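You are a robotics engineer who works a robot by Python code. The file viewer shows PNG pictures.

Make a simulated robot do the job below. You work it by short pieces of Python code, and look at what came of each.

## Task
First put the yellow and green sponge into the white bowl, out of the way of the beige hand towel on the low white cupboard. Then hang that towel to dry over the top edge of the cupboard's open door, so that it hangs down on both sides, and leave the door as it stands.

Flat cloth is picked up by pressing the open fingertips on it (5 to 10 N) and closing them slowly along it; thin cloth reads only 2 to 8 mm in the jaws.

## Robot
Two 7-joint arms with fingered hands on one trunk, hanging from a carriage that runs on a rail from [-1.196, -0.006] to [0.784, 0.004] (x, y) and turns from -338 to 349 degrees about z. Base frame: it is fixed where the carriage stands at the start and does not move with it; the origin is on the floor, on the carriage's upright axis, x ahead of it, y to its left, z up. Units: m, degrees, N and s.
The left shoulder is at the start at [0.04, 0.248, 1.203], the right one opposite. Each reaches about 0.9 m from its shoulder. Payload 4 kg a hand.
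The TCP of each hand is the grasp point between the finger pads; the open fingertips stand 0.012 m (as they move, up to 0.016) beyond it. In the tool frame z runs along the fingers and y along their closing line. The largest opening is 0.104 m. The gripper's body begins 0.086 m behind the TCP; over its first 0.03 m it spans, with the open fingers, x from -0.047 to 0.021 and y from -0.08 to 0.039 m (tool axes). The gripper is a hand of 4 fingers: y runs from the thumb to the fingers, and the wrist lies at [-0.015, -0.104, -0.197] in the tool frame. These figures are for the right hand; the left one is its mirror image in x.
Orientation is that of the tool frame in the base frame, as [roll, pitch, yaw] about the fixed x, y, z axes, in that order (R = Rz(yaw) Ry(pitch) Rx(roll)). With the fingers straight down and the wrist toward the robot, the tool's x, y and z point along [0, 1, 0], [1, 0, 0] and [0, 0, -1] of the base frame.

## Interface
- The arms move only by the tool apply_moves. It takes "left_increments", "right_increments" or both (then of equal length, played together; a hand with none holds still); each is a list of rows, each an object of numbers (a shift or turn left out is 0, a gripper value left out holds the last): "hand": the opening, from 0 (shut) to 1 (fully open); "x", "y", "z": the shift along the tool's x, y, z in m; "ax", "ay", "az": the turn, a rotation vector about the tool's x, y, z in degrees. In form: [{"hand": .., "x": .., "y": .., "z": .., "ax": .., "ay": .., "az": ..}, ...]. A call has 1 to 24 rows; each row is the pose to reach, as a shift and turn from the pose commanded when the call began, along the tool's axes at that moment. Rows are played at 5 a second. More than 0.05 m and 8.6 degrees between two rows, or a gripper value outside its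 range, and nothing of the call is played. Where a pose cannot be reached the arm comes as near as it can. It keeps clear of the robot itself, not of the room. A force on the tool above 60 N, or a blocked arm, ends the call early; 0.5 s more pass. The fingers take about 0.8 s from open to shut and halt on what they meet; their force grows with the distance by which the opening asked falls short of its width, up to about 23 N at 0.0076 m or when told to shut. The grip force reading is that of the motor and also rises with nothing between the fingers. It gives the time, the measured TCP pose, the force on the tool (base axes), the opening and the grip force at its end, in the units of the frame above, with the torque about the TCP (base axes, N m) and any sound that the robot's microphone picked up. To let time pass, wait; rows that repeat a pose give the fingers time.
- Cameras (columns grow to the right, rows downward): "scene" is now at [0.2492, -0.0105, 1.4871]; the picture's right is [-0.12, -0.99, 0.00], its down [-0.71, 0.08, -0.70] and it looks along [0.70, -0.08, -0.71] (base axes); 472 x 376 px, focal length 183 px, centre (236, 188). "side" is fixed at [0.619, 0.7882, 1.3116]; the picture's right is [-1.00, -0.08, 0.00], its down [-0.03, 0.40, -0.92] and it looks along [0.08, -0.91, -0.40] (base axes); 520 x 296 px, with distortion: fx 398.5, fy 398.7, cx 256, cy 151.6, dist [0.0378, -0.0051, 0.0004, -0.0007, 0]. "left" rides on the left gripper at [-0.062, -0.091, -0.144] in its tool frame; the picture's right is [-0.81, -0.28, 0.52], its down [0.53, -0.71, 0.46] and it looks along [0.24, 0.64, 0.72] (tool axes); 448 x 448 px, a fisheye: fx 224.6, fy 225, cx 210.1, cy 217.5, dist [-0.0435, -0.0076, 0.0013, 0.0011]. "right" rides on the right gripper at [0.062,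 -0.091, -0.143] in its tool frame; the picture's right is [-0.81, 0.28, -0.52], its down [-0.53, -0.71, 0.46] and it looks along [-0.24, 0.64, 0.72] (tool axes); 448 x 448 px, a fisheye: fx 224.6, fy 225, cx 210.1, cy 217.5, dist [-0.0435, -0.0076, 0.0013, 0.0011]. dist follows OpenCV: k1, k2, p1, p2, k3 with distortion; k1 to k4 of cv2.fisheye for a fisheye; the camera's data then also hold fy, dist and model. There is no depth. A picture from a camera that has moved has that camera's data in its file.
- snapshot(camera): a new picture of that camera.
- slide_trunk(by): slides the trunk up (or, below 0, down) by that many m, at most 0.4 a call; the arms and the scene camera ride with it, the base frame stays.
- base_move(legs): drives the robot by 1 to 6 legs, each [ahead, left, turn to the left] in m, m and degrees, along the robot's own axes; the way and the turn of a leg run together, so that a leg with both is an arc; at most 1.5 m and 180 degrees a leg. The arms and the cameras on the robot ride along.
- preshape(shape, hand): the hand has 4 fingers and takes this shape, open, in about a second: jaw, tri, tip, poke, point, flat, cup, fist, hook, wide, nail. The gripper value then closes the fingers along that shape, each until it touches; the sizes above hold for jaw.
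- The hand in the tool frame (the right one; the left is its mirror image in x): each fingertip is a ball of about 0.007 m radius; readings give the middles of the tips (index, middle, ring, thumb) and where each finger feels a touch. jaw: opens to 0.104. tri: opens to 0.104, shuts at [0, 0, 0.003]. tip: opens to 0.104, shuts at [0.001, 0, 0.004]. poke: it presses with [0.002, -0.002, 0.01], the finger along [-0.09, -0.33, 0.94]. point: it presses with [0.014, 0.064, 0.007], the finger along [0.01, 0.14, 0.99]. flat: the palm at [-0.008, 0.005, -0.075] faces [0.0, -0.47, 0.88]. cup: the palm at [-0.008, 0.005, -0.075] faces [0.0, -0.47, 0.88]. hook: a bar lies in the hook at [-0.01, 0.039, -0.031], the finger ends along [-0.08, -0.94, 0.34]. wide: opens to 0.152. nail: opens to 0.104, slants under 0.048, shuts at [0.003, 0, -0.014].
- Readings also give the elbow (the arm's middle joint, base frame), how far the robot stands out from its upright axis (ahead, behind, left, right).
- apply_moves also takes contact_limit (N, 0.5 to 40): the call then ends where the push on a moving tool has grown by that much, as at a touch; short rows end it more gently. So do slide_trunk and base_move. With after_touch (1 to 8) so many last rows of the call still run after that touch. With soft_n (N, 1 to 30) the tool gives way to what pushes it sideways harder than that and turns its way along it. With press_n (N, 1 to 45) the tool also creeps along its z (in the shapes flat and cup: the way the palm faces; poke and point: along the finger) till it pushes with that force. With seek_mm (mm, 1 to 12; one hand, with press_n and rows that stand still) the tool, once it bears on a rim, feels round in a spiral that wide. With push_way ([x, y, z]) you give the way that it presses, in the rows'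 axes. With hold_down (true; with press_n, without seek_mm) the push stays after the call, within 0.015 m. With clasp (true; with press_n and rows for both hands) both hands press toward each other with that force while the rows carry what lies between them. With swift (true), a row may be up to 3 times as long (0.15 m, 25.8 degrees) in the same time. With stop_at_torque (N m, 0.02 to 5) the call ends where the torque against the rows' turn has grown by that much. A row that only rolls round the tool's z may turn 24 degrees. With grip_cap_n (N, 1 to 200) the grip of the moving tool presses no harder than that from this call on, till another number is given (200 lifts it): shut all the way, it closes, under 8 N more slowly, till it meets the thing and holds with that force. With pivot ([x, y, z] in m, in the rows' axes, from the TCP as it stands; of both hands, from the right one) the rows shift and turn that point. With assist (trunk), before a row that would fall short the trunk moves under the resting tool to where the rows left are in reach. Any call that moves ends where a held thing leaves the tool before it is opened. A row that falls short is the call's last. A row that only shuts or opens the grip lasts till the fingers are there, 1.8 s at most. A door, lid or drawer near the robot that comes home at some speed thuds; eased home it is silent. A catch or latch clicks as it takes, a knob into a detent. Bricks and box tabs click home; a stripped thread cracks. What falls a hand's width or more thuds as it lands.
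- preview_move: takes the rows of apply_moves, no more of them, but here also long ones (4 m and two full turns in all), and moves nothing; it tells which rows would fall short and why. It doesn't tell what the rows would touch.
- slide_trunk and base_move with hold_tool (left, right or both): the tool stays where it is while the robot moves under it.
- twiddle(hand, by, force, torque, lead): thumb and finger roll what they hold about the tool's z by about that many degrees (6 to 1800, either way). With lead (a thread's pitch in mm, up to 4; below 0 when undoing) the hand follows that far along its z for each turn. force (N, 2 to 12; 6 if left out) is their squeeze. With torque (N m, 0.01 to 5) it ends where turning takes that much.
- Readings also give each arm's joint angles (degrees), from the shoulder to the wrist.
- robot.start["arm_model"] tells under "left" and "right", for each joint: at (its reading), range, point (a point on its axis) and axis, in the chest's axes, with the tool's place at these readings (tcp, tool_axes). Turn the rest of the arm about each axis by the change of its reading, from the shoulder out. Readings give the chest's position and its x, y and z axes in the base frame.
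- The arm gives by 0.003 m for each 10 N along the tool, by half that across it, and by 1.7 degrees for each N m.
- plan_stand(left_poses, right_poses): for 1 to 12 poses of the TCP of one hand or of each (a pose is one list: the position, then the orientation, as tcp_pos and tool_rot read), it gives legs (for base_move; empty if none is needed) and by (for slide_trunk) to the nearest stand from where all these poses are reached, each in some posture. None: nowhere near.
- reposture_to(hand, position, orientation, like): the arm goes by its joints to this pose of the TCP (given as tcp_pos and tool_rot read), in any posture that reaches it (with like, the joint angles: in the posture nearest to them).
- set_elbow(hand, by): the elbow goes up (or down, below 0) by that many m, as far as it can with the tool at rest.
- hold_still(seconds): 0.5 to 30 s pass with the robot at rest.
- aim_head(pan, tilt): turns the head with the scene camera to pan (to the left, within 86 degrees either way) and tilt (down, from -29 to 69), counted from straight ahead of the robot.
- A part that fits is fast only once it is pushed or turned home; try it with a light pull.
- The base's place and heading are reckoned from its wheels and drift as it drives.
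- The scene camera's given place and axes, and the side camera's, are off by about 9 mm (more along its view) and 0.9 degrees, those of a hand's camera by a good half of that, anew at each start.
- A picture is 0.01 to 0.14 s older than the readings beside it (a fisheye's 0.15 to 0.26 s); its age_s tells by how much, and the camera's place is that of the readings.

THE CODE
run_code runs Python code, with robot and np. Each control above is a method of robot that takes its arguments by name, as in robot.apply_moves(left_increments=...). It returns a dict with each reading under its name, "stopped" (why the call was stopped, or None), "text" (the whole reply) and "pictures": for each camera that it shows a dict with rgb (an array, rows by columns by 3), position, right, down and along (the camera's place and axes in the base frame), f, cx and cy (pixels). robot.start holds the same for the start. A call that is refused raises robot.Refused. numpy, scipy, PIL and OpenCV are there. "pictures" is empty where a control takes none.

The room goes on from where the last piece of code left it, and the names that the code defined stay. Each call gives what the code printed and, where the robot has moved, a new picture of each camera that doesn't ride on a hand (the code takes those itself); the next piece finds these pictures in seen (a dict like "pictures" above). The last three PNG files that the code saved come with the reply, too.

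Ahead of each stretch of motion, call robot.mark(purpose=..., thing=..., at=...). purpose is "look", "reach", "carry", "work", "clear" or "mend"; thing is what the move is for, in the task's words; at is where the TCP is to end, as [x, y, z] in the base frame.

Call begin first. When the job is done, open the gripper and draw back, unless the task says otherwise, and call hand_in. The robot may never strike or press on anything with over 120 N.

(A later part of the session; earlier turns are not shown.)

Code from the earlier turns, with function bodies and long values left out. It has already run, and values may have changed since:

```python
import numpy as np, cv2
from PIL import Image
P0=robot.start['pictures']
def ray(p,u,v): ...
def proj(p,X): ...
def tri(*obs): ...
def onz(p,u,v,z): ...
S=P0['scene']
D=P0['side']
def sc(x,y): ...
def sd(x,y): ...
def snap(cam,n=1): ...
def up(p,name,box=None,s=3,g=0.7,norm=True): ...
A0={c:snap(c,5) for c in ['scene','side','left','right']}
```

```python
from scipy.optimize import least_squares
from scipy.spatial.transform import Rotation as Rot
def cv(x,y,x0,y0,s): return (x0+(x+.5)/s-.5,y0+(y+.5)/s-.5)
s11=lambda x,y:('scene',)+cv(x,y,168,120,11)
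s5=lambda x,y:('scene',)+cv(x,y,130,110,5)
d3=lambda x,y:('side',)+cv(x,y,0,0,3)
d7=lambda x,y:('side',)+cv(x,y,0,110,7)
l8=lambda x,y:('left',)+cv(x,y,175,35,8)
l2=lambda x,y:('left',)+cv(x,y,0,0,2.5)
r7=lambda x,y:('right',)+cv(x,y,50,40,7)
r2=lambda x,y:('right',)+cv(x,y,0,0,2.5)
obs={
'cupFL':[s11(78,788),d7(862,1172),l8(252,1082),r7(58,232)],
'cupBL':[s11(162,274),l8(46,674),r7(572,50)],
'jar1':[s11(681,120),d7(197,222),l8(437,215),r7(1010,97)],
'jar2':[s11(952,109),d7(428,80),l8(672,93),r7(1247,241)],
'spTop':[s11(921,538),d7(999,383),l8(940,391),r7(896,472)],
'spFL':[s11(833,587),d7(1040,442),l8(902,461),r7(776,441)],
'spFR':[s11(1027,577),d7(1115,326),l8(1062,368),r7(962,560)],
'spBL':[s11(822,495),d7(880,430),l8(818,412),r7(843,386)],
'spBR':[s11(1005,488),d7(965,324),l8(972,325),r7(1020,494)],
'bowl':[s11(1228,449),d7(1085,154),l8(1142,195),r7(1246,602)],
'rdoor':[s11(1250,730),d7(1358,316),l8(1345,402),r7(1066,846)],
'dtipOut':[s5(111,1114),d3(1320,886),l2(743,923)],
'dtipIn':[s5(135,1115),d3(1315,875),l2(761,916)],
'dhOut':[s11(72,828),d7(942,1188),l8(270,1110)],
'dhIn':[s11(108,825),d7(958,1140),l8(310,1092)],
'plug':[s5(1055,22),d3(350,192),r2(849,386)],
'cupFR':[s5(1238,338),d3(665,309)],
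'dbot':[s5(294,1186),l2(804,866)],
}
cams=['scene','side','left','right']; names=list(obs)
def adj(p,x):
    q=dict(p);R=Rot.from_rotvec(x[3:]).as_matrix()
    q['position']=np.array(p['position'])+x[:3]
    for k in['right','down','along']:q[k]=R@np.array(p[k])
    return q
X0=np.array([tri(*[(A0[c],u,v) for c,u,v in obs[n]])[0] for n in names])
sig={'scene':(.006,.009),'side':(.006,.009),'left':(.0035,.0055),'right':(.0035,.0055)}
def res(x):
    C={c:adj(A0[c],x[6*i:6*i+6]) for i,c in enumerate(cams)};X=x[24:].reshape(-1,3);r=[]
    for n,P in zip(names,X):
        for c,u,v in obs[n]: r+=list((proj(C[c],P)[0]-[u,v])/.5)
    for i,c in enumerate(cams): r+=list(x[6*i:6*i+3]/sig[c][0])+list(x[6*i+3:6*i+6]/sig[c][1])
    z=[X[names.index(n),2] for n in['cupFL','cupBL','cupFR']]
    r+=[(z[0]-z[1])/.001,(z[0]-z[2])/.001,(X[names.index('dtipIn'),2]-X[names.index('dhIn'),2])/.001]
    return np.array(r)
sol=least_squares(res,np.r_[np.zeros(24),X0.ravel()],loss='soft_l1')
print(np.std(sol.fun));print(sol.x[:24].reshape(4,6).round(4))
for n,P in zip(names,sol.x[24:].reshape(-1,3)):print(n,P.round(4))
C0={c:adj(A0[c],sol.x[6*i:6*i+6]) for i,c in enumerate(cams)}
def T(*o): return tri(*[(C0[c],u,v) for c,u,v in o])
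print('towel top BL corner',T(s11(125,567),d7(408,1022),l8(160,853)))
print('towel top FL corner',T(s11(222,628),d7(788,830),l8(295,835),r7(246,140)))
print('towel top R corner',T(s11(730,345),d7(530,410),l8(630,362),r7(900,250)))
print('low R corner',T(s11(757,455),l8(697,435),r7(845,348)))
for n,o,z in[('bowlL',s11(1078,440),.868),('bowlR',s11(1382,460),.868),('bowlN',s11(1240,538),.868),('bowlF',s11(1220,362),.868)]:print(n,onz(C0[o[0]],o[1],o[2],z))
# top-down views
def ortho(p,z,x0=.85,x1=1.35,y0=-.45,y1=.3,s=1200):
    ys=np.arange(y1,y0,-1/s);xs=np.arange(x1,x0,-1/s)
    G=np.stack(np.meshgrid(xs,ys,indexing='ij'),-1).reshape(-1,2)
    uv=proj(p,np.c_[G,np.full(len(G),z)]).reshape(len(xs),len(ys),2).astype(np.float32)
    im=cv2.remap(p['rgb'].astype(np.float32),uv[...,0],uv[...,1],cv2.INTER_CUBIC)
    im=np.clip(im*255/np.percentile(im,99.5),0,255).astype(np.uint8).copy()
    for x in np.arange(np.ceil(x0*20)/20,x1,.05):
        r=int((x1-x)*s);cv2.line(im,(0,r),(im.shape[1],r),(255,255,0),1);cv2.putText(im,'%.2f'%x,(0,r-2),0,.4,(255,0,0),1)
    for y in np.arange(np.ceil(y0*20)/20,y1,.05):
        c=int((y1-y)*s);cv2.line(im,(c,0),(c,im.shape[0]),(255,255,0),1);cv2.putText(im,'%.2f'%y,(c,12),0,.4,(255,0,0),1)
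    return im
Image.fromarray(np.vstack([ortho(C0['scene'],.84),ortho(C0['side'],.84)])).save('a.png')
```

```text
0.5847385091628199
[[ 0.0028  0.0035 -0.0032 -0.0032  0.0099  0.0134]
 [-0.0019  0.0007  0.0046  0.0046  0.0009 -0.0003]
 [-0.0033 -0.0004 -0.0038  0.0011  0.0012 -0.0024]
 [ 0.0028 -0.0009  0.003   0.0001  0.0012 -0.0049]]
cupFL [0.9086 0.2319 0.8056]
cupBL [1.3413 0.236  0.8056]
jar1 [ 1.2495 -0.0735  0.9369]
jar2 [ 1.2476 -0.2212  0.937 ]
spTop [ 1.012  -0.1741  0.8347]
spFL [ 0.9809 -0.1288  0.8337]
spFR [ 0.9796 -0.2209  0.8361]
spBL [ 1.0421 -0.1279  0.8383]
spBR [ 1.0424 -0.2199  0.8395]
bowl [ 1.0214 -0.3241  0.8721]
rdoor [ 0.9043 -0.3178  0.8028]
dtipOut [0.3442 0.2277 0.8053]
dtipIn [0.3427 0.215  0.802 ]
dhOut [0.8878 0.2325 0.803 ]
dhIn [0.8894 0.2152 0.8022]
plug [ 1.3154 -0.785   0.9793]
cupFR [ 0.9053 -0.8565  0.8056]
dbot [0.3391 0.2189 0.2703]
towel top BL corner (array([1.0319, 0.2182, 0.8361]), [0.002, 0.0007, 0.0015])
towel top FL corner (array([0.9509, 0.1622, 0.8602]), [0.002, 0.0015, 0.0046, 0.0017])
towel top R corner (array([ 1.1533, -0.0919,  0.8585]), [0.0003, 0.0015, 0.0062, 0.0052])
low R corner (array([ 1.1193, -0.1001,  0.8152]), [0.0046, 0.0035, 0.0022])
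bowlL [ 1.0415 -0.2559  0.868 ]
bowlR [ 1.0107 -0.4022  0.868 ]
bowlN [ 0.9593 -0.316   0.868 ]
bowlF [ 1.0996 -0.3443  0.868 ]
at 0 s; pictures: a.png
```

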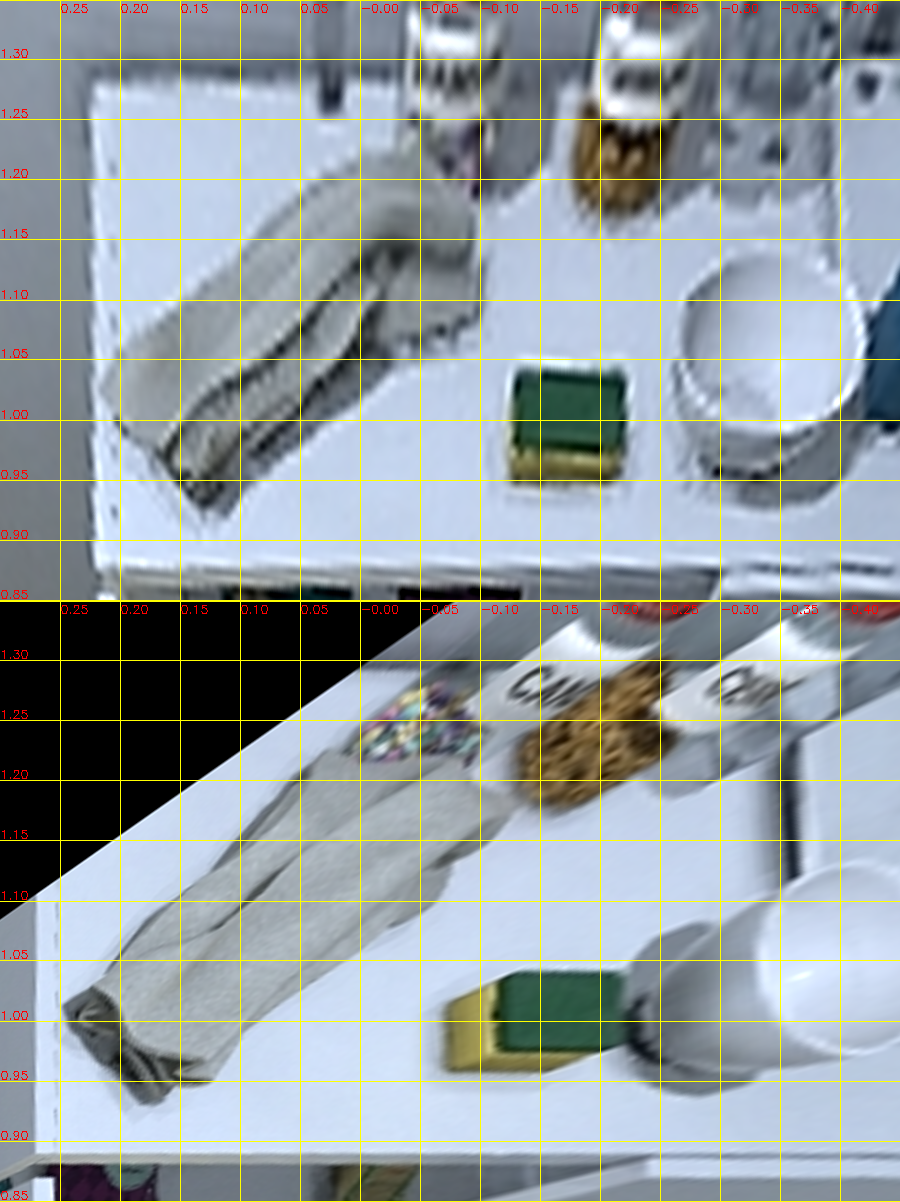

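```python
from scipy.spatial.transform import Slerp
AM=robot.start['arm_model']
def E(r): return Rot.from_euler('xyz',r,degrees=True)
def ori(yaw,tilt=0,side=0):
    # yaw: heading of tool y (0 = +x); tilt: fingers lean forward; side: roll about heading
    R0=Rot.from_matrix(np.array([[0,1,0],[1,0,0],[0,0,-1.]]).T)
    return Rot.from_euler('z',yaw,degrees=True)*Rot.from_euler('x',side,degrees=True)*Rot.from_euler('y',-tilt,degrees=True)*R0
def fk(h,q,pts=False):
    m=AM[h];R=np.eye(3);t=np.zeros(3);P=[]
    for i in range(7):
        a=np.array(m['axis'][i]);p=np.array(m['point'][i]);P.append(R@p+t)
        Ri=Rot.from_rotvec(a/np.linalg.norm(a)*np.radians(q[i]-m['at'][i])).as_matrix()
        t=t+R@(p-Ri@p);R=R@Ri
    out=(R@np.array(m['tcp'])+t,R@np.array(m['tool_axes']).T)
    return out+(np.array(P),) if pts else out
def ik(h,pos,R,stand,q0,w=.0006):
    x,hd,z=stand;B=Rot.from_euler('z',hd,degrees=True).as_matrix()
    p=B.T@(np.array(pos)-[x,0,z]);Rm=B.T@R.as_matrix();rg=np.array(AM[h]['range']);q0=np.clip(q0,rg[:,0]+.5,rg[:,1]-.5)
    def f(q):
        a,b=fk(h,q);return np.r_[(a-p)*10,Rot.from_matrix(b@Rm.T).as_rotvec()*2,w*(q-q0)]
    s=least_squares(f,q0,bounds=(rg[:,0],rg[:,1]))
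    P=fk(h,s.x,True)[2]@B.T+[x,0,z]
    return s.x.round(0),round(np.linalg.norm(s.fun[:3])/10,3),round(np.degrees(np.linalg.norm(s.fun[3:6])/2),1),P[3].round(2)
qL=np.array(AM['left']['at']);qR=np.array(AM['right']['at'])
for st in[(.40,0,1.203),(.42,20,1.203),(.48,25,1.203),(.48,35,1.203),(.55,35,1.203)]:
    print(st)
    print(' sponge',ik('right',[1.011,-.174,.82],ori(0),st,qR))
    print(' bowl',ik('right',[1.021,-.324,.92],ori(0),st,qR))
    for t in(0,35):
        print(' tR',t,ik('right',[1.13,-.04,.86],ori(38,t),st,qR))
        print(' tL',t,ik('left',[.98,.15,.86],ori(38,t),st,qL))
```

```text
(0.4, 0, 1.203)
 sponge (array([ 32.,  28., -39.,  94.,  19., -73.,  38.]), np.float64(0.0), np.float64(0.0), array([ 0.62, -0.38,  0.97]))
 bowl (array([ 35.,  44., -27.,  97.,  38., -76.,  25.]), np.float64(0.0), np.float64(0.0), array([ 0.6 , -0.46,  1.02]))
 tR 0 (array([ 58.,   3., -39.,  46.,  43., -59., -16.]), np.float64(0.0), np.float64(0.1), array([ 0.73, -0.25,  1.05]))
 tL 0 (array([  35.,   18.,  -43.,   97.,    0., -103.,   73.]), np.float64(0.0), np.float64(0.0), array([0.64, 0.33, 0.96]))
 tR 35 (array([ 39.,  15., -38.,  67.,  62., -24., -30.]), np.float64(0.0), np.float64(0.1), array([ 0.66, -0.32,  0.97]))
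 tL 35 (array([  35.,   21.,  -64.,   98.,  -32., -101.,   88.]), np.float64(0.0), np.float64(0.0), array([0.63, 0.34, 0.95]))
(0.42, 20, 1.203)
 sponge (array([  2.,  53., -17., 116.,  22., -72.,  54.]), np.float64(0.0), np.float64(0.0), array([ 0.66, -0.45,  1.  ]))
 bowl (array([-11.,  45.,  25., 118.,  38., -81.,  22.]), np.float64(0.0), np.float64(0.0), array([ 0.61, -0.45,  0.98]))
 tR 0 (array([ 37.,  36., -31.,  84.,  45., -65.,   3.]), np.float64(0.0), np.float64(0.0), array([ 0.78, -0.33,  1.  ]))
 tL 0 (array([ 44.,  -2., -55.,  80.,  -1., -95.,  69.]), np.float64(0.0), np.float64(0.0), array([0.61, 0.29, 0.98]))
 tR 35 (array([ 16.,  44., -26.,  95.,  36., -19.,  11.]), np.float64(0.0), np.float64(0.0), array([ 0.7 , -0.39,  0.98]))
 tL 35 (array([ 41.,   3., -75.,  84., -32., -92.,  87.]), np.float64(0.0), np.float64(0.0), array([0.59, 0.31, 0.96]))
(0.48, 25, 1.203)
 sponge (array([ -6.,  83., -27., 130.,  23., -63.,  87.]), np.float64(0.0), np.float64(0.1), array([ 0.78, -0.49,  1.15]))
 bowl (array([ 41., 119., -71., 132.,  47., -36.,  72.]), np.float64(0.0), np.float64(0.1), array([ 0.68, -0.51,  1.31]))
 tR 0 (array([ 23.,  49., -25., 103.,  45., -65.,  15.]), np.float64(0.0), np.float64(0.0), array([ 0.82, -0.37,  1.01]))
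 tL 0 (array([ 39.,  -1., -59.,  91.,  -2., -99.,  69.]), np.float64(0.0), np.float64(0.0), array([0.62, 0.31, 0.96]))
 tR 35 (array([ -7.,  44.,  -8., 111.,  25., -23.,  17.]), np.float64(0.0), np.float64(0.0), array([ 0.72, -0.41,  0.96]))
 tL 35 (array([ 38.,   4., -79.,  93., -34., -95.,  86.]), np.float64(0.0), np.float64(0.0), array([0.6 , 0.32, 0.95]))
(0.48, 35, 1.203)
 sponge (array([ 17., 103., -62., 136.,  17., -55., 111.]), np.float64(0.0), np.float64(0.1), array([ 0.84, -0.44,  1.25]))
 bowl (array([ 54., 134., -89., 135.,  46., -31.,  70.]), np.float64(0.0), np.float64(0.1), array([ 0.67, -0.48,  1.32]))
 tR 0 (array([ -1.,  60.,  -5., 111.,  48., -61.,  21.]), np.float64(0.0), np.float64(0.0), array([ 0.84, -0.39,  1.04]))
 tL 0 (array([ 42., -10., -64.,  81.,  -1., -94.,  66.]), np.float64(0.0), np.float64(0.0), array([0.6 , 0.28, 0.98]))
 tR 35 (array([-25.,  38.,  13., 117.,  29., -22.,  11.]), np.float64(0.0), np.float64(0.0), array([ 0.71, -0.4 ,  0.96]))
 tL 35 (array([ 39.,  -5., -83.,  85., -33., -89.,  85.]), np.float64(0.0), np.float64(0.0), array([0.57, 0.3 , 0.96]))
(0.55, 35, 1.203)
 sponge (array([ 14., 104., -67., 144.,   7., -60., 119.]), np.float64(0.008), np.float64(0.8), array([ 0.91, -0.44,  1.26]))
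 bowl (array([ 60., 145., -99., 144.,  42., -30.,  66.]), np.float64(0.003), np.float64(0.8), array([ 0.67, -0.48,  1.32]))
 tR 0 (array([-14.,  53.,   5., 125.,  40., -66.,  24.]), np.float64(0.0), np.float64(0.0), array([ 0.86, -0.41,  1.01]))
 tL 0 (array([  35.,   -2.,  -66.,   98.,   -3., -102.,   68.]), np.float64(0.0), np.float64(0.0), array([0.63, 0.31, 0.95]))
 tR 35 (array([  0.,  92., -49., 128., -47., -45., 126.]), np.float64(0.0), np.float64(0.1), array([ 0.93, -0.44,  1.19]))
 tL 35 (array([ 35.,   3., -86., 100., -37., -96.,  84.]), np.float64(0.0), np.float64(0.0), array([0.6 , 0.32, 0.94]))
at 0 s; pictures: none, as the robot has not moved
```

```python
robot.mark(purpose='reach',thing='yellow and green sponge',at=[1.03,-0.135,1.012])
r=robot.base_move(legs=[[0.42,0,0],[0,0,20]])
print(r['text'])
A1={c:snap(c,4) for c in ['scene','side','left','right']}
up(A1['right'],'a.png',None,3,.8);up(A1['left'],'b.png',None,3,.8);up(A1['scene'],'c.png',(160,120,440,330),5,.9)
```

```text
t: 4.0
left_tcp_pos: [0.798, 0.3606, 1.0701]
left_tool_rot: [180.0, -0.1, 110.8]
left_ft_force: [0.5, -0.3, 0.1]
left_ft_torque: [0.02, 0.01, 0.01]
left_finger_gap: 0.1036
left_grip_force: 0.0
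left_shape: jaw
left_fingertips: [[-0.0063, 0.0579, 0.0021], [0.0106, 0.0594, 0.0044], [0.0283, 0.0599, -0.0002], [0.0001, -0.0589, 0.0022]]
left_joint angles: [39.9, 33.3, -21.3, 130.3, 35.7, -115.0, 40.4]
left_elbow: [0.4992, 0.4763, 1.0075]
right_tcp_pos: [1.0402, -0.123, 1.0107]
right_tool_rot: [-180.0, 0.0, 110.9]
right_ft_force: [-0.3, -0.5, -0.6]
right_ft_torque: [0.01, -0.01, -0.03]
right_finger_gap: 0.1037
right_grip_force: 0.1
right_shape: jaw
right_fingertips: [[0.0053, 0.0577, 0.0028], [-0.0111, 0.059, 0.0047], [-0.0282, 0.0592, -0.0005], [-0.0004, -0.0588, 0.0022]]
right_joint angles: [28.5, 56.6, -15.3, 118.5, 49.3, -86.7, 31.8]
right_elbow: [0.7511, -0.4226, 1.052]
trunk travel left (down, up): [-0.325, 0.438]
robot x, y, heading: [0.4235, 0.0026, 20.6]
stands out: [0.606, 0.094, 0.494, 0.598]
chest position: [0.4244, 0.0013, 1.2032]
chest axes: [[0.9347, 0.3554, 0.0], [-0.3554, 0.9347, 0.0001], [0.0001, -0.0001, 1.0]]
head pan, tilt: [-6.8, 45.5]
at 4 s; pictures: scene, side, a.png, b.png, c.png
```

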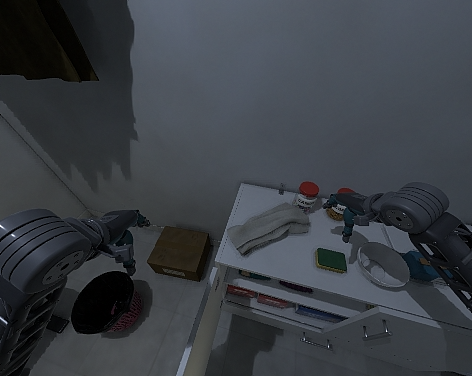

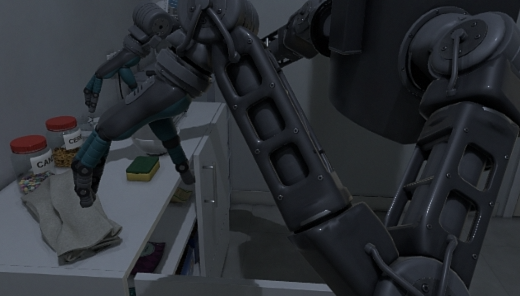

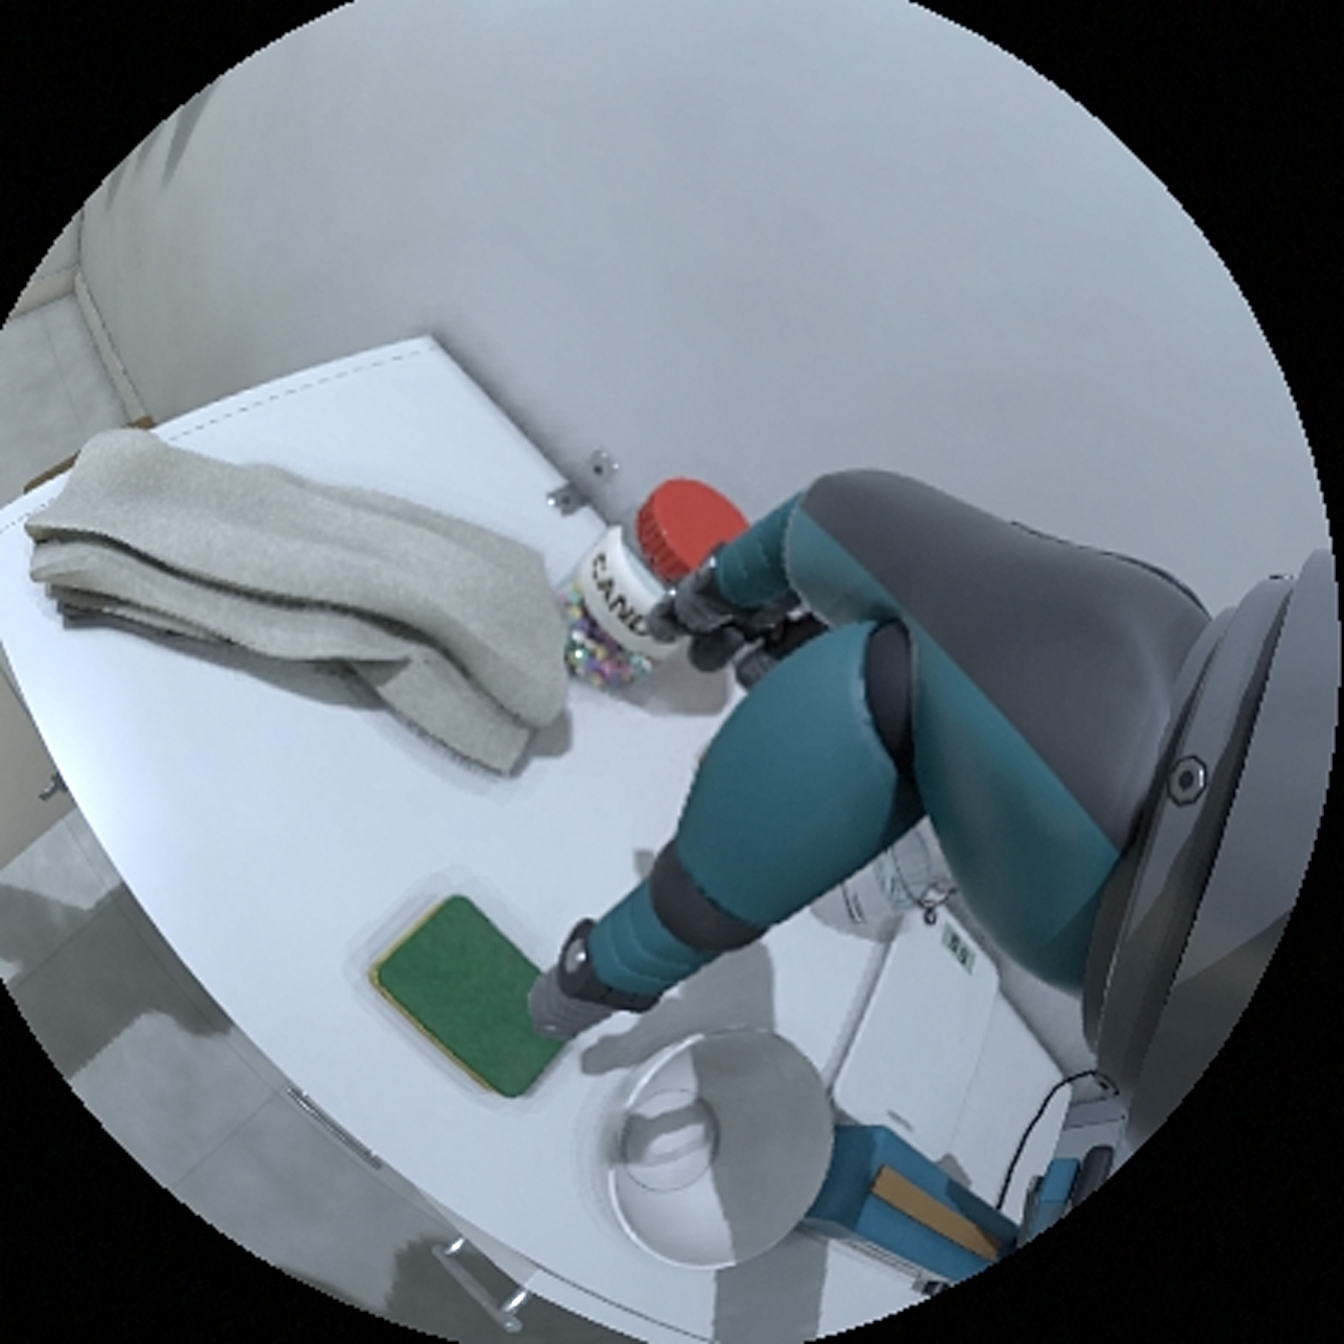

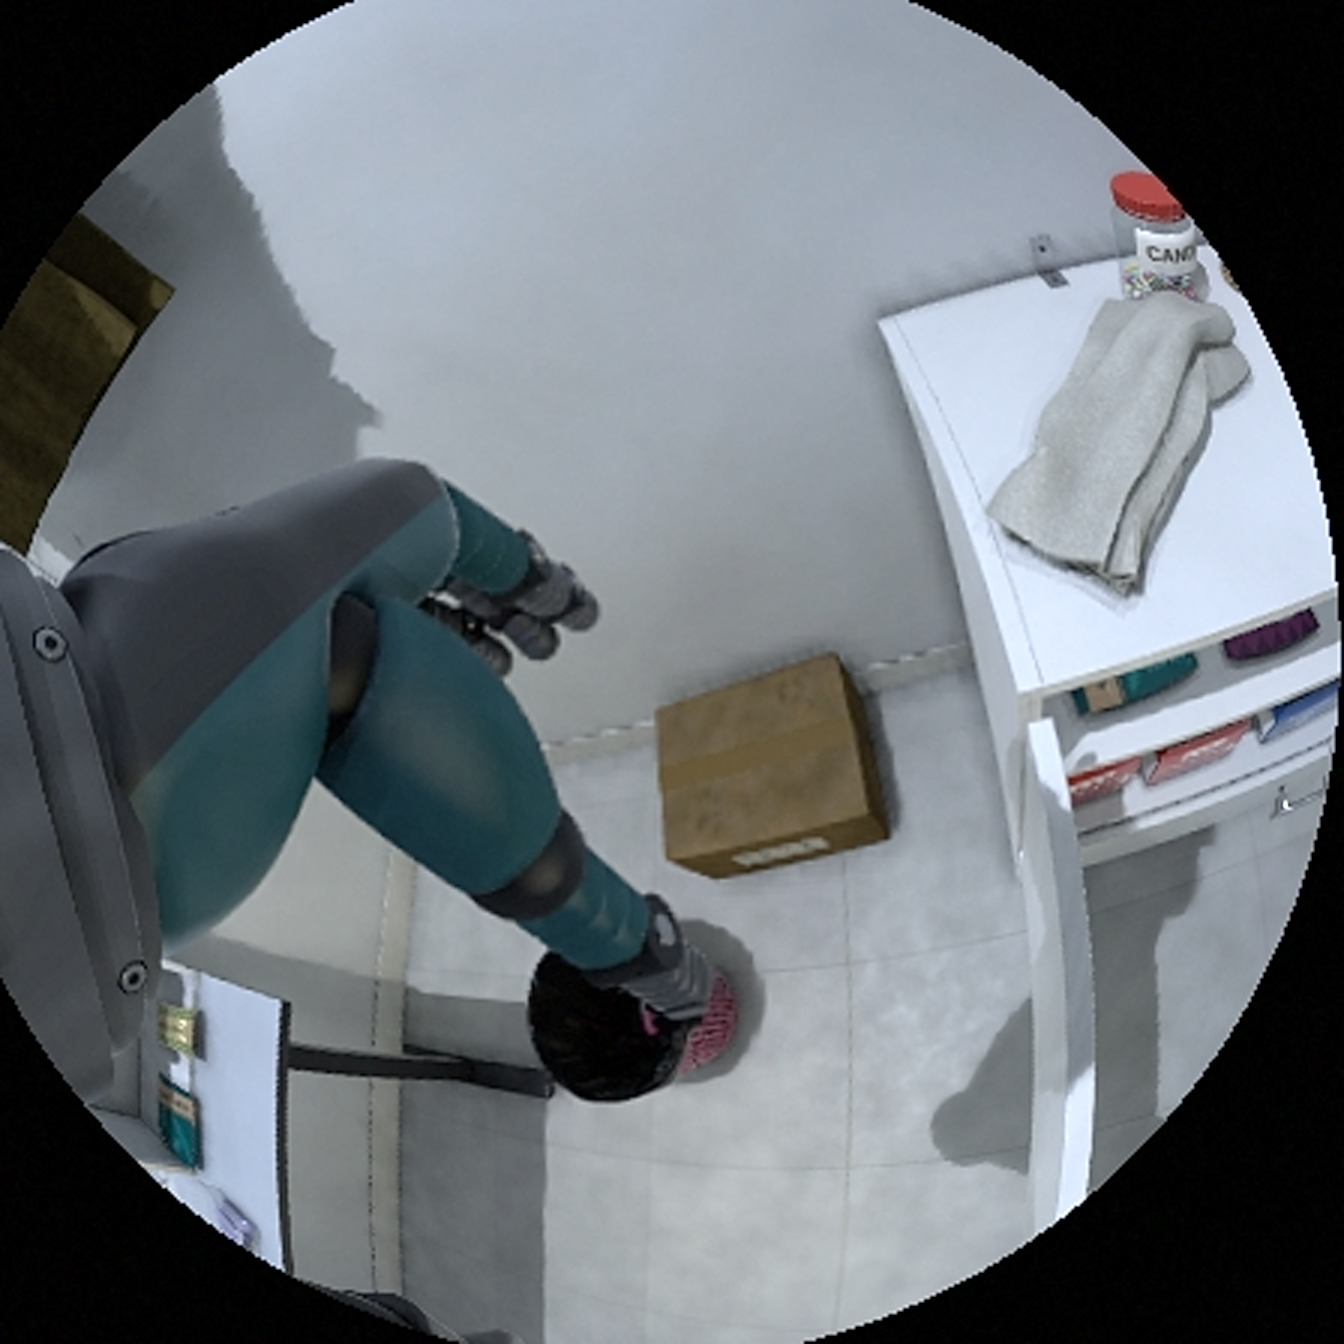

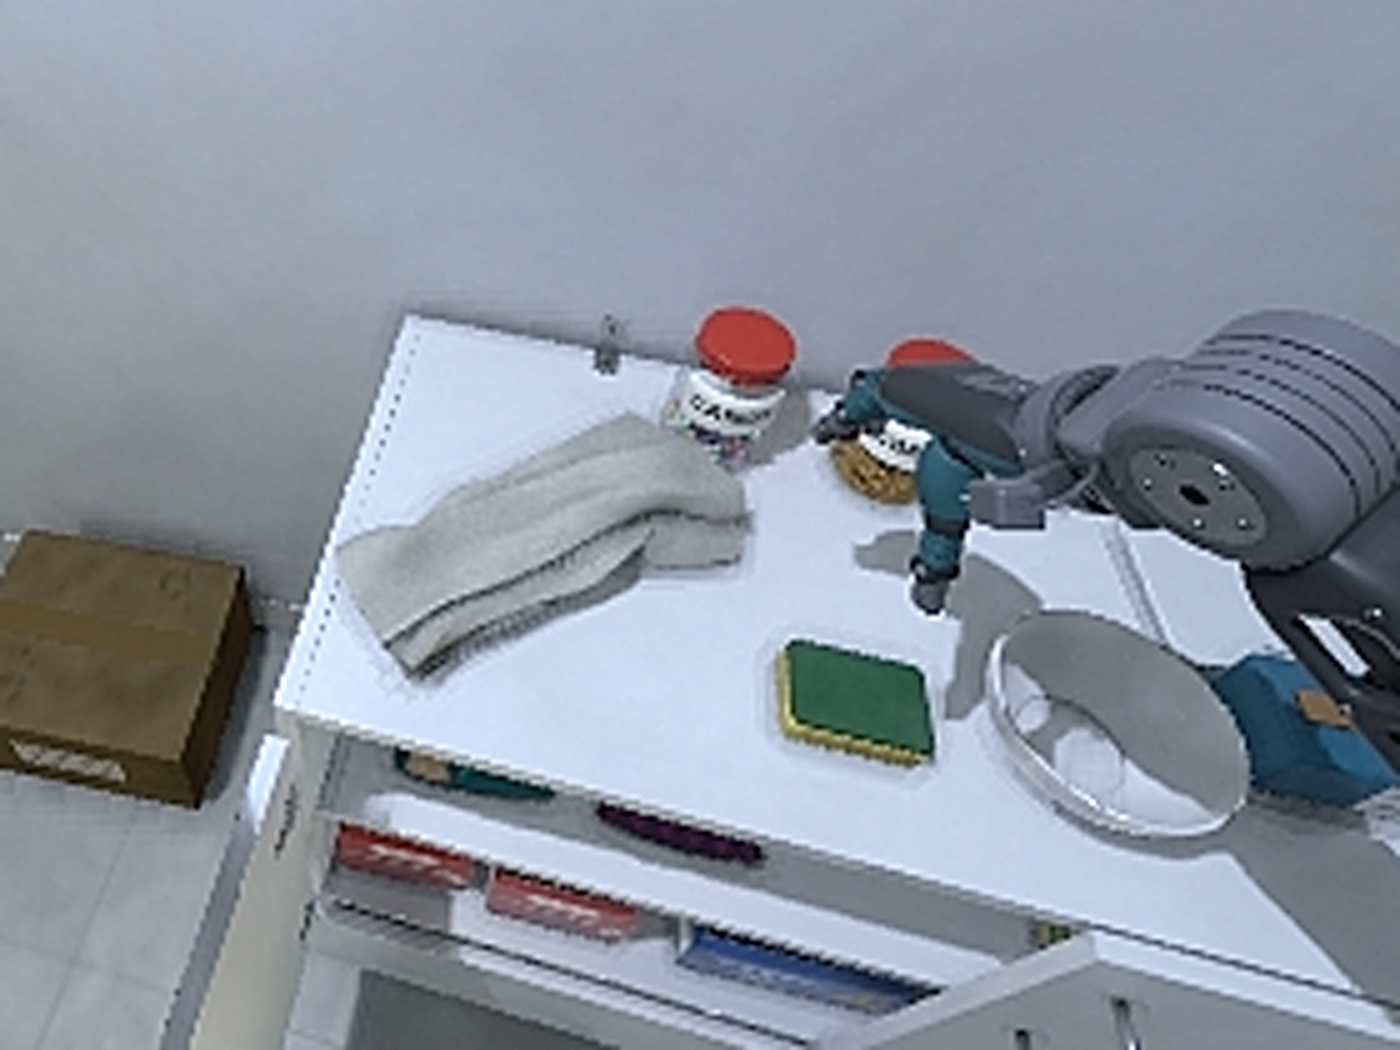

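```python
R3=lambda x,y:(A1['right'],)+cv(x,y,0,0,3)
L3=lambda x,y:(A1['left'],)+cv(x,y,0,0,3)
S5=lambda x,y:(A1['scene'],)+cv(x,y,160,120,5)
for n,o in[('BL',R3(457,890)),('FL',R3(372,972)),('FR',R3(512,1104))]:print(n,onz(*o,.836))
rim=np.array([onz(*R3(*p),.871) for p in[(610,1150),(632,1078),(700,1036),(770,1033),(820,1080),(833,1150),(800,1225),(725,1267),(650,1245),(618,1200)]])
def circ(P):
    s=np.linalg.lstsq(np.c_[2*P[:,:2],np.ones(len(P))],(P[:,:2]**2).sum(1),rcond=None)[0];return s[:2],np.sqrt(s[2]+s[0]**2+s[1]**2)
print(circ(rim))
fl=np.array([onz(*R3(*p),.813) for p in[(622,1145),(670,1090),(718,1135),(672,1191)]]);print(circ(fl))
print('BL',tri(R3(432,335),L3(878,321),S5(407,316)))
print('FL',tri(L3(1022,696),S5(273,709)))
print('spBL',tri(R3(457,890),S5(787,638)),'spFL',tri(R3(372,972),S5(787,720)),'spFR',tri(R3(512,1104),S5(936,757)))
print('towelFL',tri(R3(26,525),L3(1106,570),S5(385,645)))
print('towelBL',tri(L3(988,512),S5(336,550)))
print('towelFR',tri(R3(548,727),L3(1235,335),S5(745,520)))
print('lowFR',tri(R3(510,772),L3(1250,375),S5(742,563)))
print('doorh',tri(L3(1052,718),S5(288,740)),tri(L3(1029,724),S5(266,733)))
```

```text
BL [ 1.0387 -0.1261  0.836 ]
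FL [ 0.9771 -0.1267  0.836 ]
FR [ 0.9761 -0.2202  0.836 ]
(array([ 1.02097244, -0.32444773]), np.float64(0.07457953345762254))
(array([ 1.02035845, -0.32430366]), np.float64(0.03437547203861681))
BL (array([1.3412, 0.2348, 0.8085]), [0.0077, 0.0059, 0.0118])
FL (array([0.9225, 0.2336, 0.7817]), [0.0028, 0.0028])
spBL (array([ 1.023 , -0.1217,  0.8824]), [0.0001, 0.0001]) spFL (array([ 0.973 , -0.1244,  0.8629]), [0.0003, 0.0003]) spFR (array([ 0.9713, -0.214 ,  0.8633]), [0.0043, 0.0043])
towelFL (array([0.9503, 0.1583, 0.8629]), [0.0056, 0.006, 0.0093])
towelBL (array([1.0552, 0.2197, 0.8111]), [0.0006, 0.0006])
towelFR (array([ 1.1498, -0.1001,  0.8356]), [0.006, 0.0046, 0.0088])
lowFR (array([ 1.1271, -0.1052,  0.8064]), [0.0056, 0.0044, 0.0087])
doorh (array([0.9031, 0.2156, 0.7791]), [0.0035, 0.0035]) (array([0.903 , 0.2331, 0.7807]), [0.0039, 0.0039])
at 4 s; pictures: none, as the robot has not moved
```

```python
from scipy.interpolate import CubicSpline, PchipInterpolator
last=r
def pose(h): return np.array(last[h+'_tcp_pos']),E(last[h+'_tool_rot'])
def path(h,wps,n,ease=True):
    # wps: list of (pos,Rot,hand) ; smooth path from the present pose, n rows
    p0,R0=pose(h);g0=GR[h]
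    P=[p0];V=[np.zeros(3)];G=[g0]
    for w in wps:
        P.append(np.array(w[0],float));V.append((R0.inv()*w[1]).as_rotvec() if w[1] is not None else V[-1]);G.append(w[2] if len(w)>2 and w[2] is not None else G[-1])
    P=np.array(P);V=np.array(V);G=np.array(G)
    d=np.maximum(np.maximum(np.linalg.norm(np.diff(P,axis=0),axis=1),np.linalg.norm(np.diff(V,axis=0),axis=1)*.33),1e-3)
    s=np.r_[0,np.cumsum(d)]/d.sum()
    t=np.arange(1,n+1)/n
    if ease: t=.5*t+.5*(3*t**2-2*t**3)
    f=PchipInterpolator(s,np.c_[P,V,G])(t)
    return [(x[:3],R0*Rot.from_rotvec(x[3:6]),float(np.clip(x[6],0,1))) for x in f]
def rows(h,poses):
    p0,R0=pose(h);out=[]
    for p,R,g in poses:
        d=R0.inv().apply(np.array(p)-p0);v=(R0.inv()*R).as_rotvec(degrees=True)
        out.append(dict(hand=float(g),x=float(d[0]),y=float(d[1]),z=float(d[2]),ax=float(v[0]),ay=float(v[1]),az=float(v[2])))
    return out
GR={'left':1.,'right':1.}
def brief(r,hs=('left','right')):
    print('t',r['t'],'stopped',r['stopped'])
    for l in r['text'].split('\n'):
        k=l.split(':')[0]
        if any(k.startswith(h) for h in('left','right')) and not any(k.startswith(h) for h in hs):continue
        if k in('t','stands out','chest axes','head pan, tilt','trunk travel left (down, up)') or k.endswith('_shape') or k.endswith('_torque'):continue
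        print('  ',l)
def go(L=None,R=None,prev=False,**kw):
    global last
    a={}
    if L is not None:a['left_increments']=rows('left',L)
    if R is not None:a['right_increments']=rows('right',R)
    if prev: print(robot.preview_move(**a)['text']);return
    last=robot.apply_moves(**a,**kw)
    if L is not None:GR['left']=L[-1][2]
    if R is not None:GR['right']=R[-1][2]
    brief(last,[h for h,x in(('left',L),('right',R)) if x is not None]);return last
def grip(**kw):
    global last
    a={h+'_increments':[{'hand':float(g)} for g in np.atleast_1d(kw.pop(h))] for h in('left','right') if h in kw}
    last=robot.apply_moves(**a,**kw)
    for k,v in a.items():GR[k.split('_')[0]]=v[-1]['hand']
    brief(last,[k.split('_')[0] for k in a])
robot.mark(purpose='reach',thing='yellow and green sponge',at=[1.008,-.168,.825])
go(R=path('right',[([1.009,-.167,.89],ori(0),.9),([1.008,-.168,.825],ori(0),.9)],10))
p=snap('right');up(p,'a.png',None,2,.8)
```

```text
t 6.4 stopped None
   right_tcp_pos: [1.0067, -0.1676, 0.8256]
   right_tool_rot: [180.0, -0.3, 90.0]
   right_ft_force: [1.3, -0.2, -0.1]
   right_finger_gap: 0.0923
   right_grip_force: 0.0
   right_fingertips: [[0.0059, 0.0541, 0.0041], [-0.0117, 0.0538, 0.004], [-0.0268, 0.0548, -0.0001], [-0.0001, -0.0556, 0.0034]]
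   right_joint angles: [0.3, 55.5, -15.9, 118.9, 22.7, -72.6, 56.7]
   right_elbow: [0.6744, -0.4528, 1.0164]
   right joints allow a turn about the tool's z of: [60.0, -220.0]
   robot x, y, heading: [0.4235, 0.0026, 20.6]
   chest position: [0.4243, 0.0012, 1.2032]
at 6 s; pictures: scene, side, a.png
```

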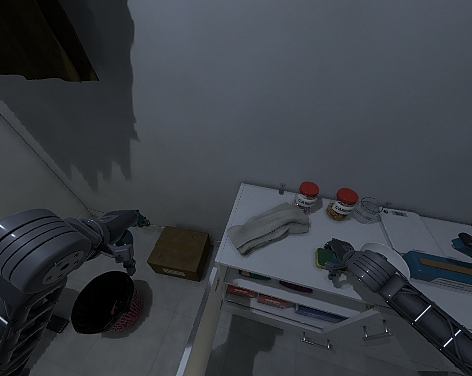

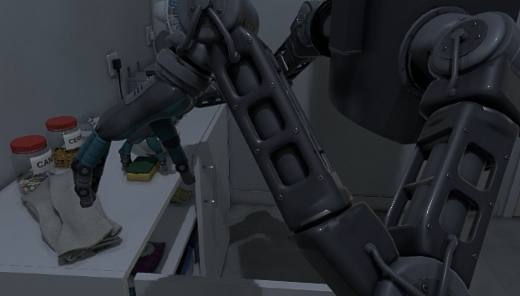

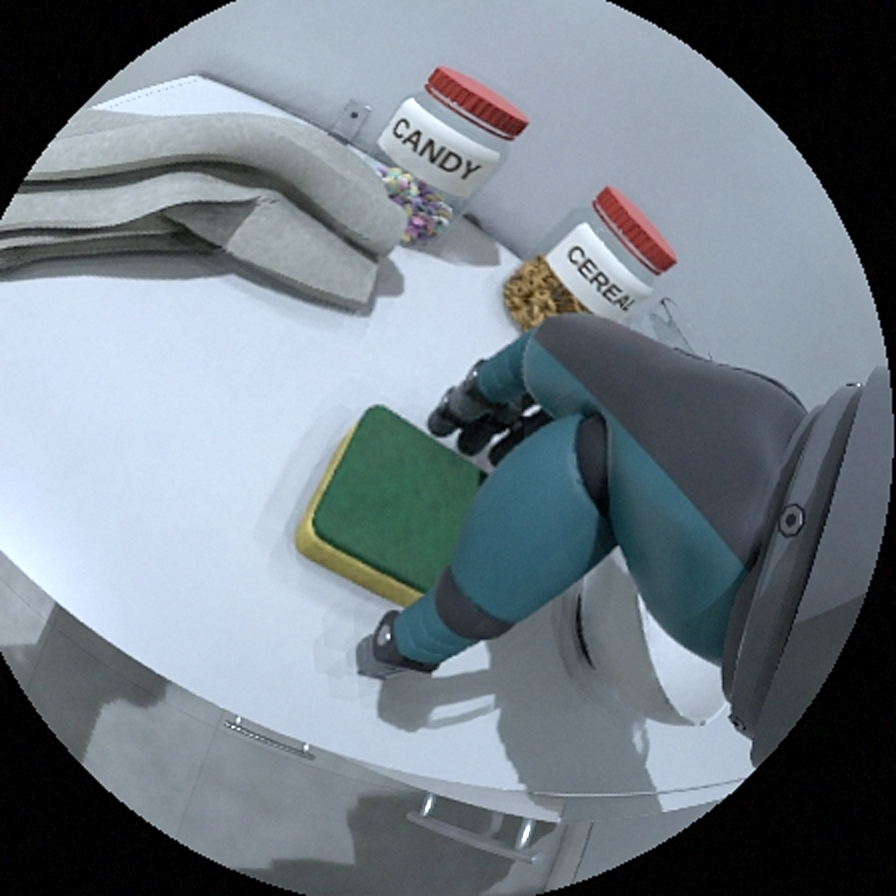

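```python
A2=snap('right',5)
up(A2,'a.png',(0,30,230,170),6,1)
grip(right=[0.0],grip_cap_n=8)
```

```text
t 8.2 stopped None
   right_tcp_pos: [1.008, -0.168, 0.8268]
   right_tool_rot: [179.9, -0.3, 90.0]
   right_ft_force: [0.1, 0.3, -0.2]
   right_mean force: [0.09, 0.01, 0.11]
   right_finger_gap: 0.0547
   right_grip_force: 0.1
   right_fingertips: [[0.0057, 0.0339, 0.0043], [-0.0106, 0.0316, 0.0034], [-0.0269, 0.0316, -0.0005], [0.0003, -0.036, 0.0032]]
   right_joint angles: [0.3, 55.6, -15.9, 118.9, 22.7, -72.6, 56.7]
   right_elbow: [0.6712, -0.4509, 1.0114]
   right joints allow a turn about the tool's z of: [60.0, -220.0]
   robot x, y, heading: [0.4235, 0.0026, 20.6]
   chest position: [0.4245, 0.0011, 1.2032]
at 9 s; pictures: scene, side, a.png
```

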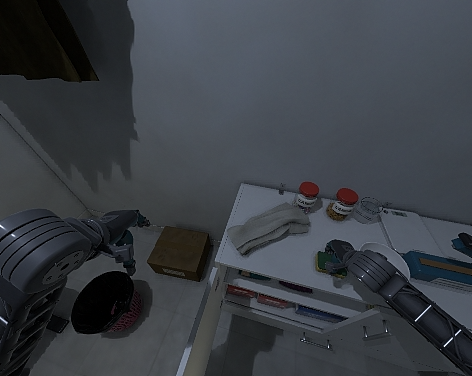

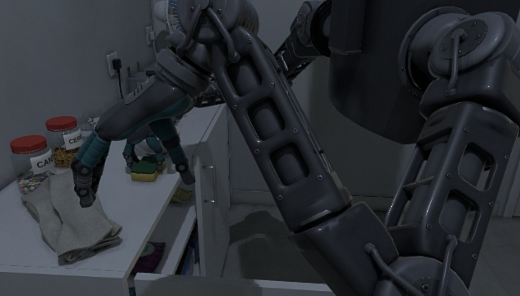

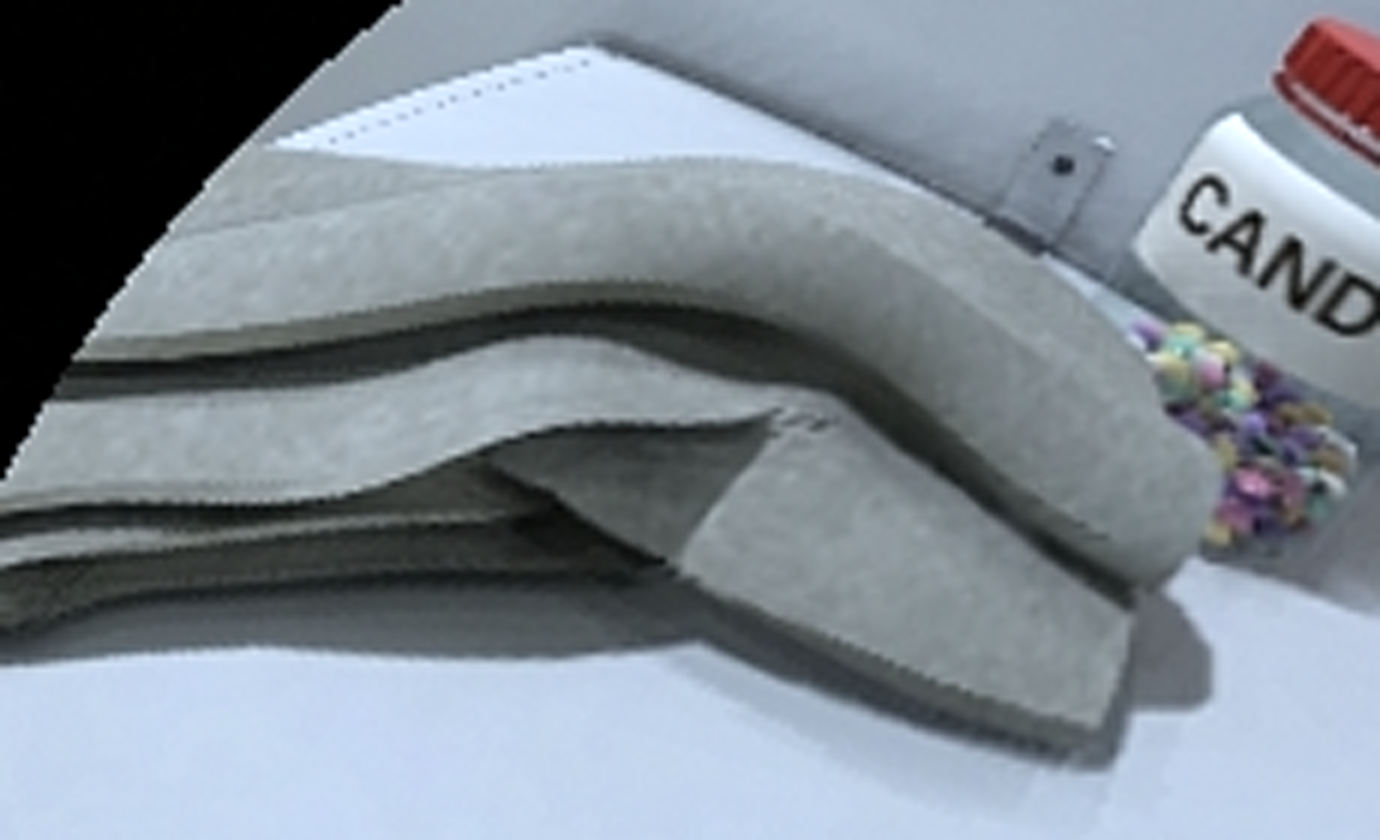

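```python
r=robot.snapshot(camera='right');print(r['text']);up(r['pictures']['right'],'a.png',None,2,.8)
```

```text
taken
at 9 s; pictures: a.png
```

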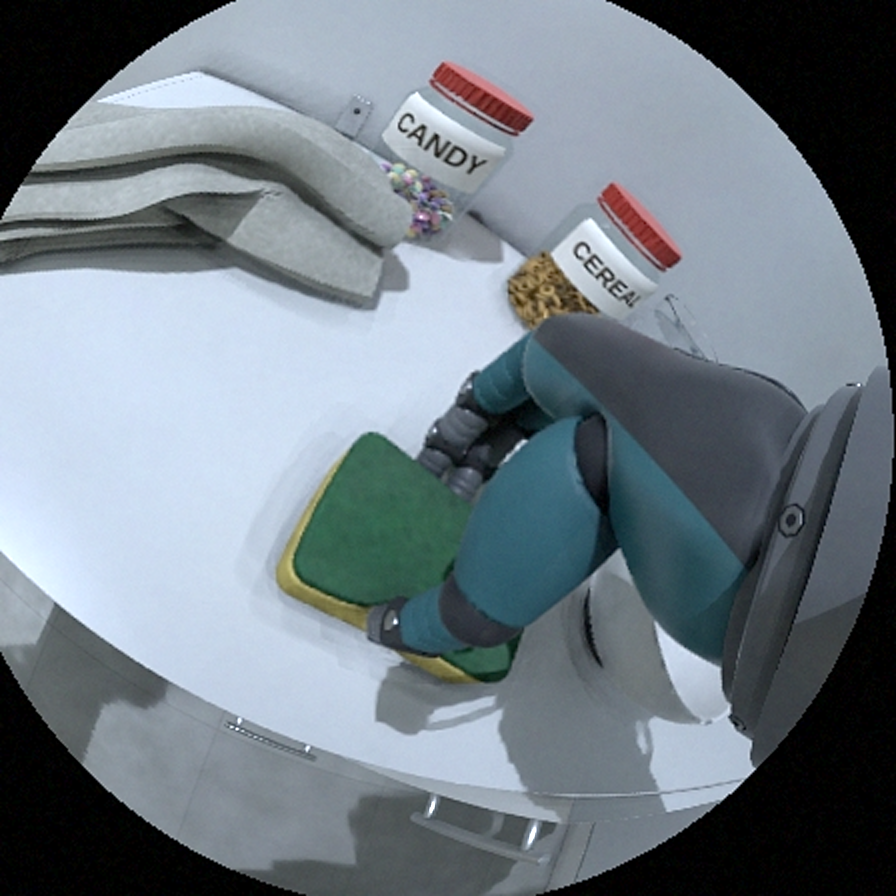

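```python
p=r['pictures']['right']
c=[onz(p,*cv(x,y,0,0,2),.836) for x,y in[(371,428),(289,575),(505,686)]];print(c)
cen=(c[0]+c[2])/2;off=cen[:2]-pose('right')[0][:2];print(cen,off)
off=np.clip(off,-.012,.012)
B=np.array([1.021,-.3244])-off
robot.mark(purpose='carry',thing='yellow and green sponge',at=[B[0],B[1],.855])
go(R=path('right',[([1.009,-.178,.885],ori(0),0),([1.017,-.25,.925],ori(0),0),([B[0],B[1],.905],ori(0),0)],10))
p=snap('right');up(p,'a.png',None,2,.8);up(snap('side'),'b.png',(80,80,230,200),6)
```

```text
[array([ 1.0233, -0.1282,  0.836 ]), array([ 0.9567, -0.1248,  0.836 ]), array([ 0.9519, -0.2153,  0.836 ])]
[ 0.9876  -0.17175  0.836  ] [-0.0204  -0.00375]
t 11.7 stopped None
   right_tcp_pos: [1.0307, -0.3211, 0.9046]
   right_tool_rot: [-179.7, 0.3, 90.1]
   right_ft_force: [0.5, 0.2, -0.1]
   right_finger_gap: 0.0103
   right_grip_force: 7.6
   right_fingertips: [[0.0049, 0.0019, 0.0046], [-0.0121, -0.0012, 0.0042], [-0.0279, 0.0023, 0.0008], [0.0026, -0.0359, 0.0031]]
   right_joint angles: [-26.2, 61.9, 25.9, 116.5, 45.3, -67.7, 35.5]
   right_elbow: [0.6164, -0.5017, 1.0632]
   right joints allow a turn about the tool's z of: [130.0, -200.0]
   robot x, y, heading: [0.4235, 0.0026, 20.6]
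   chest position: [0.4244, 0.0011, 1.2034]
at 12 s; pictures: scene, side, a.png, b.png
```

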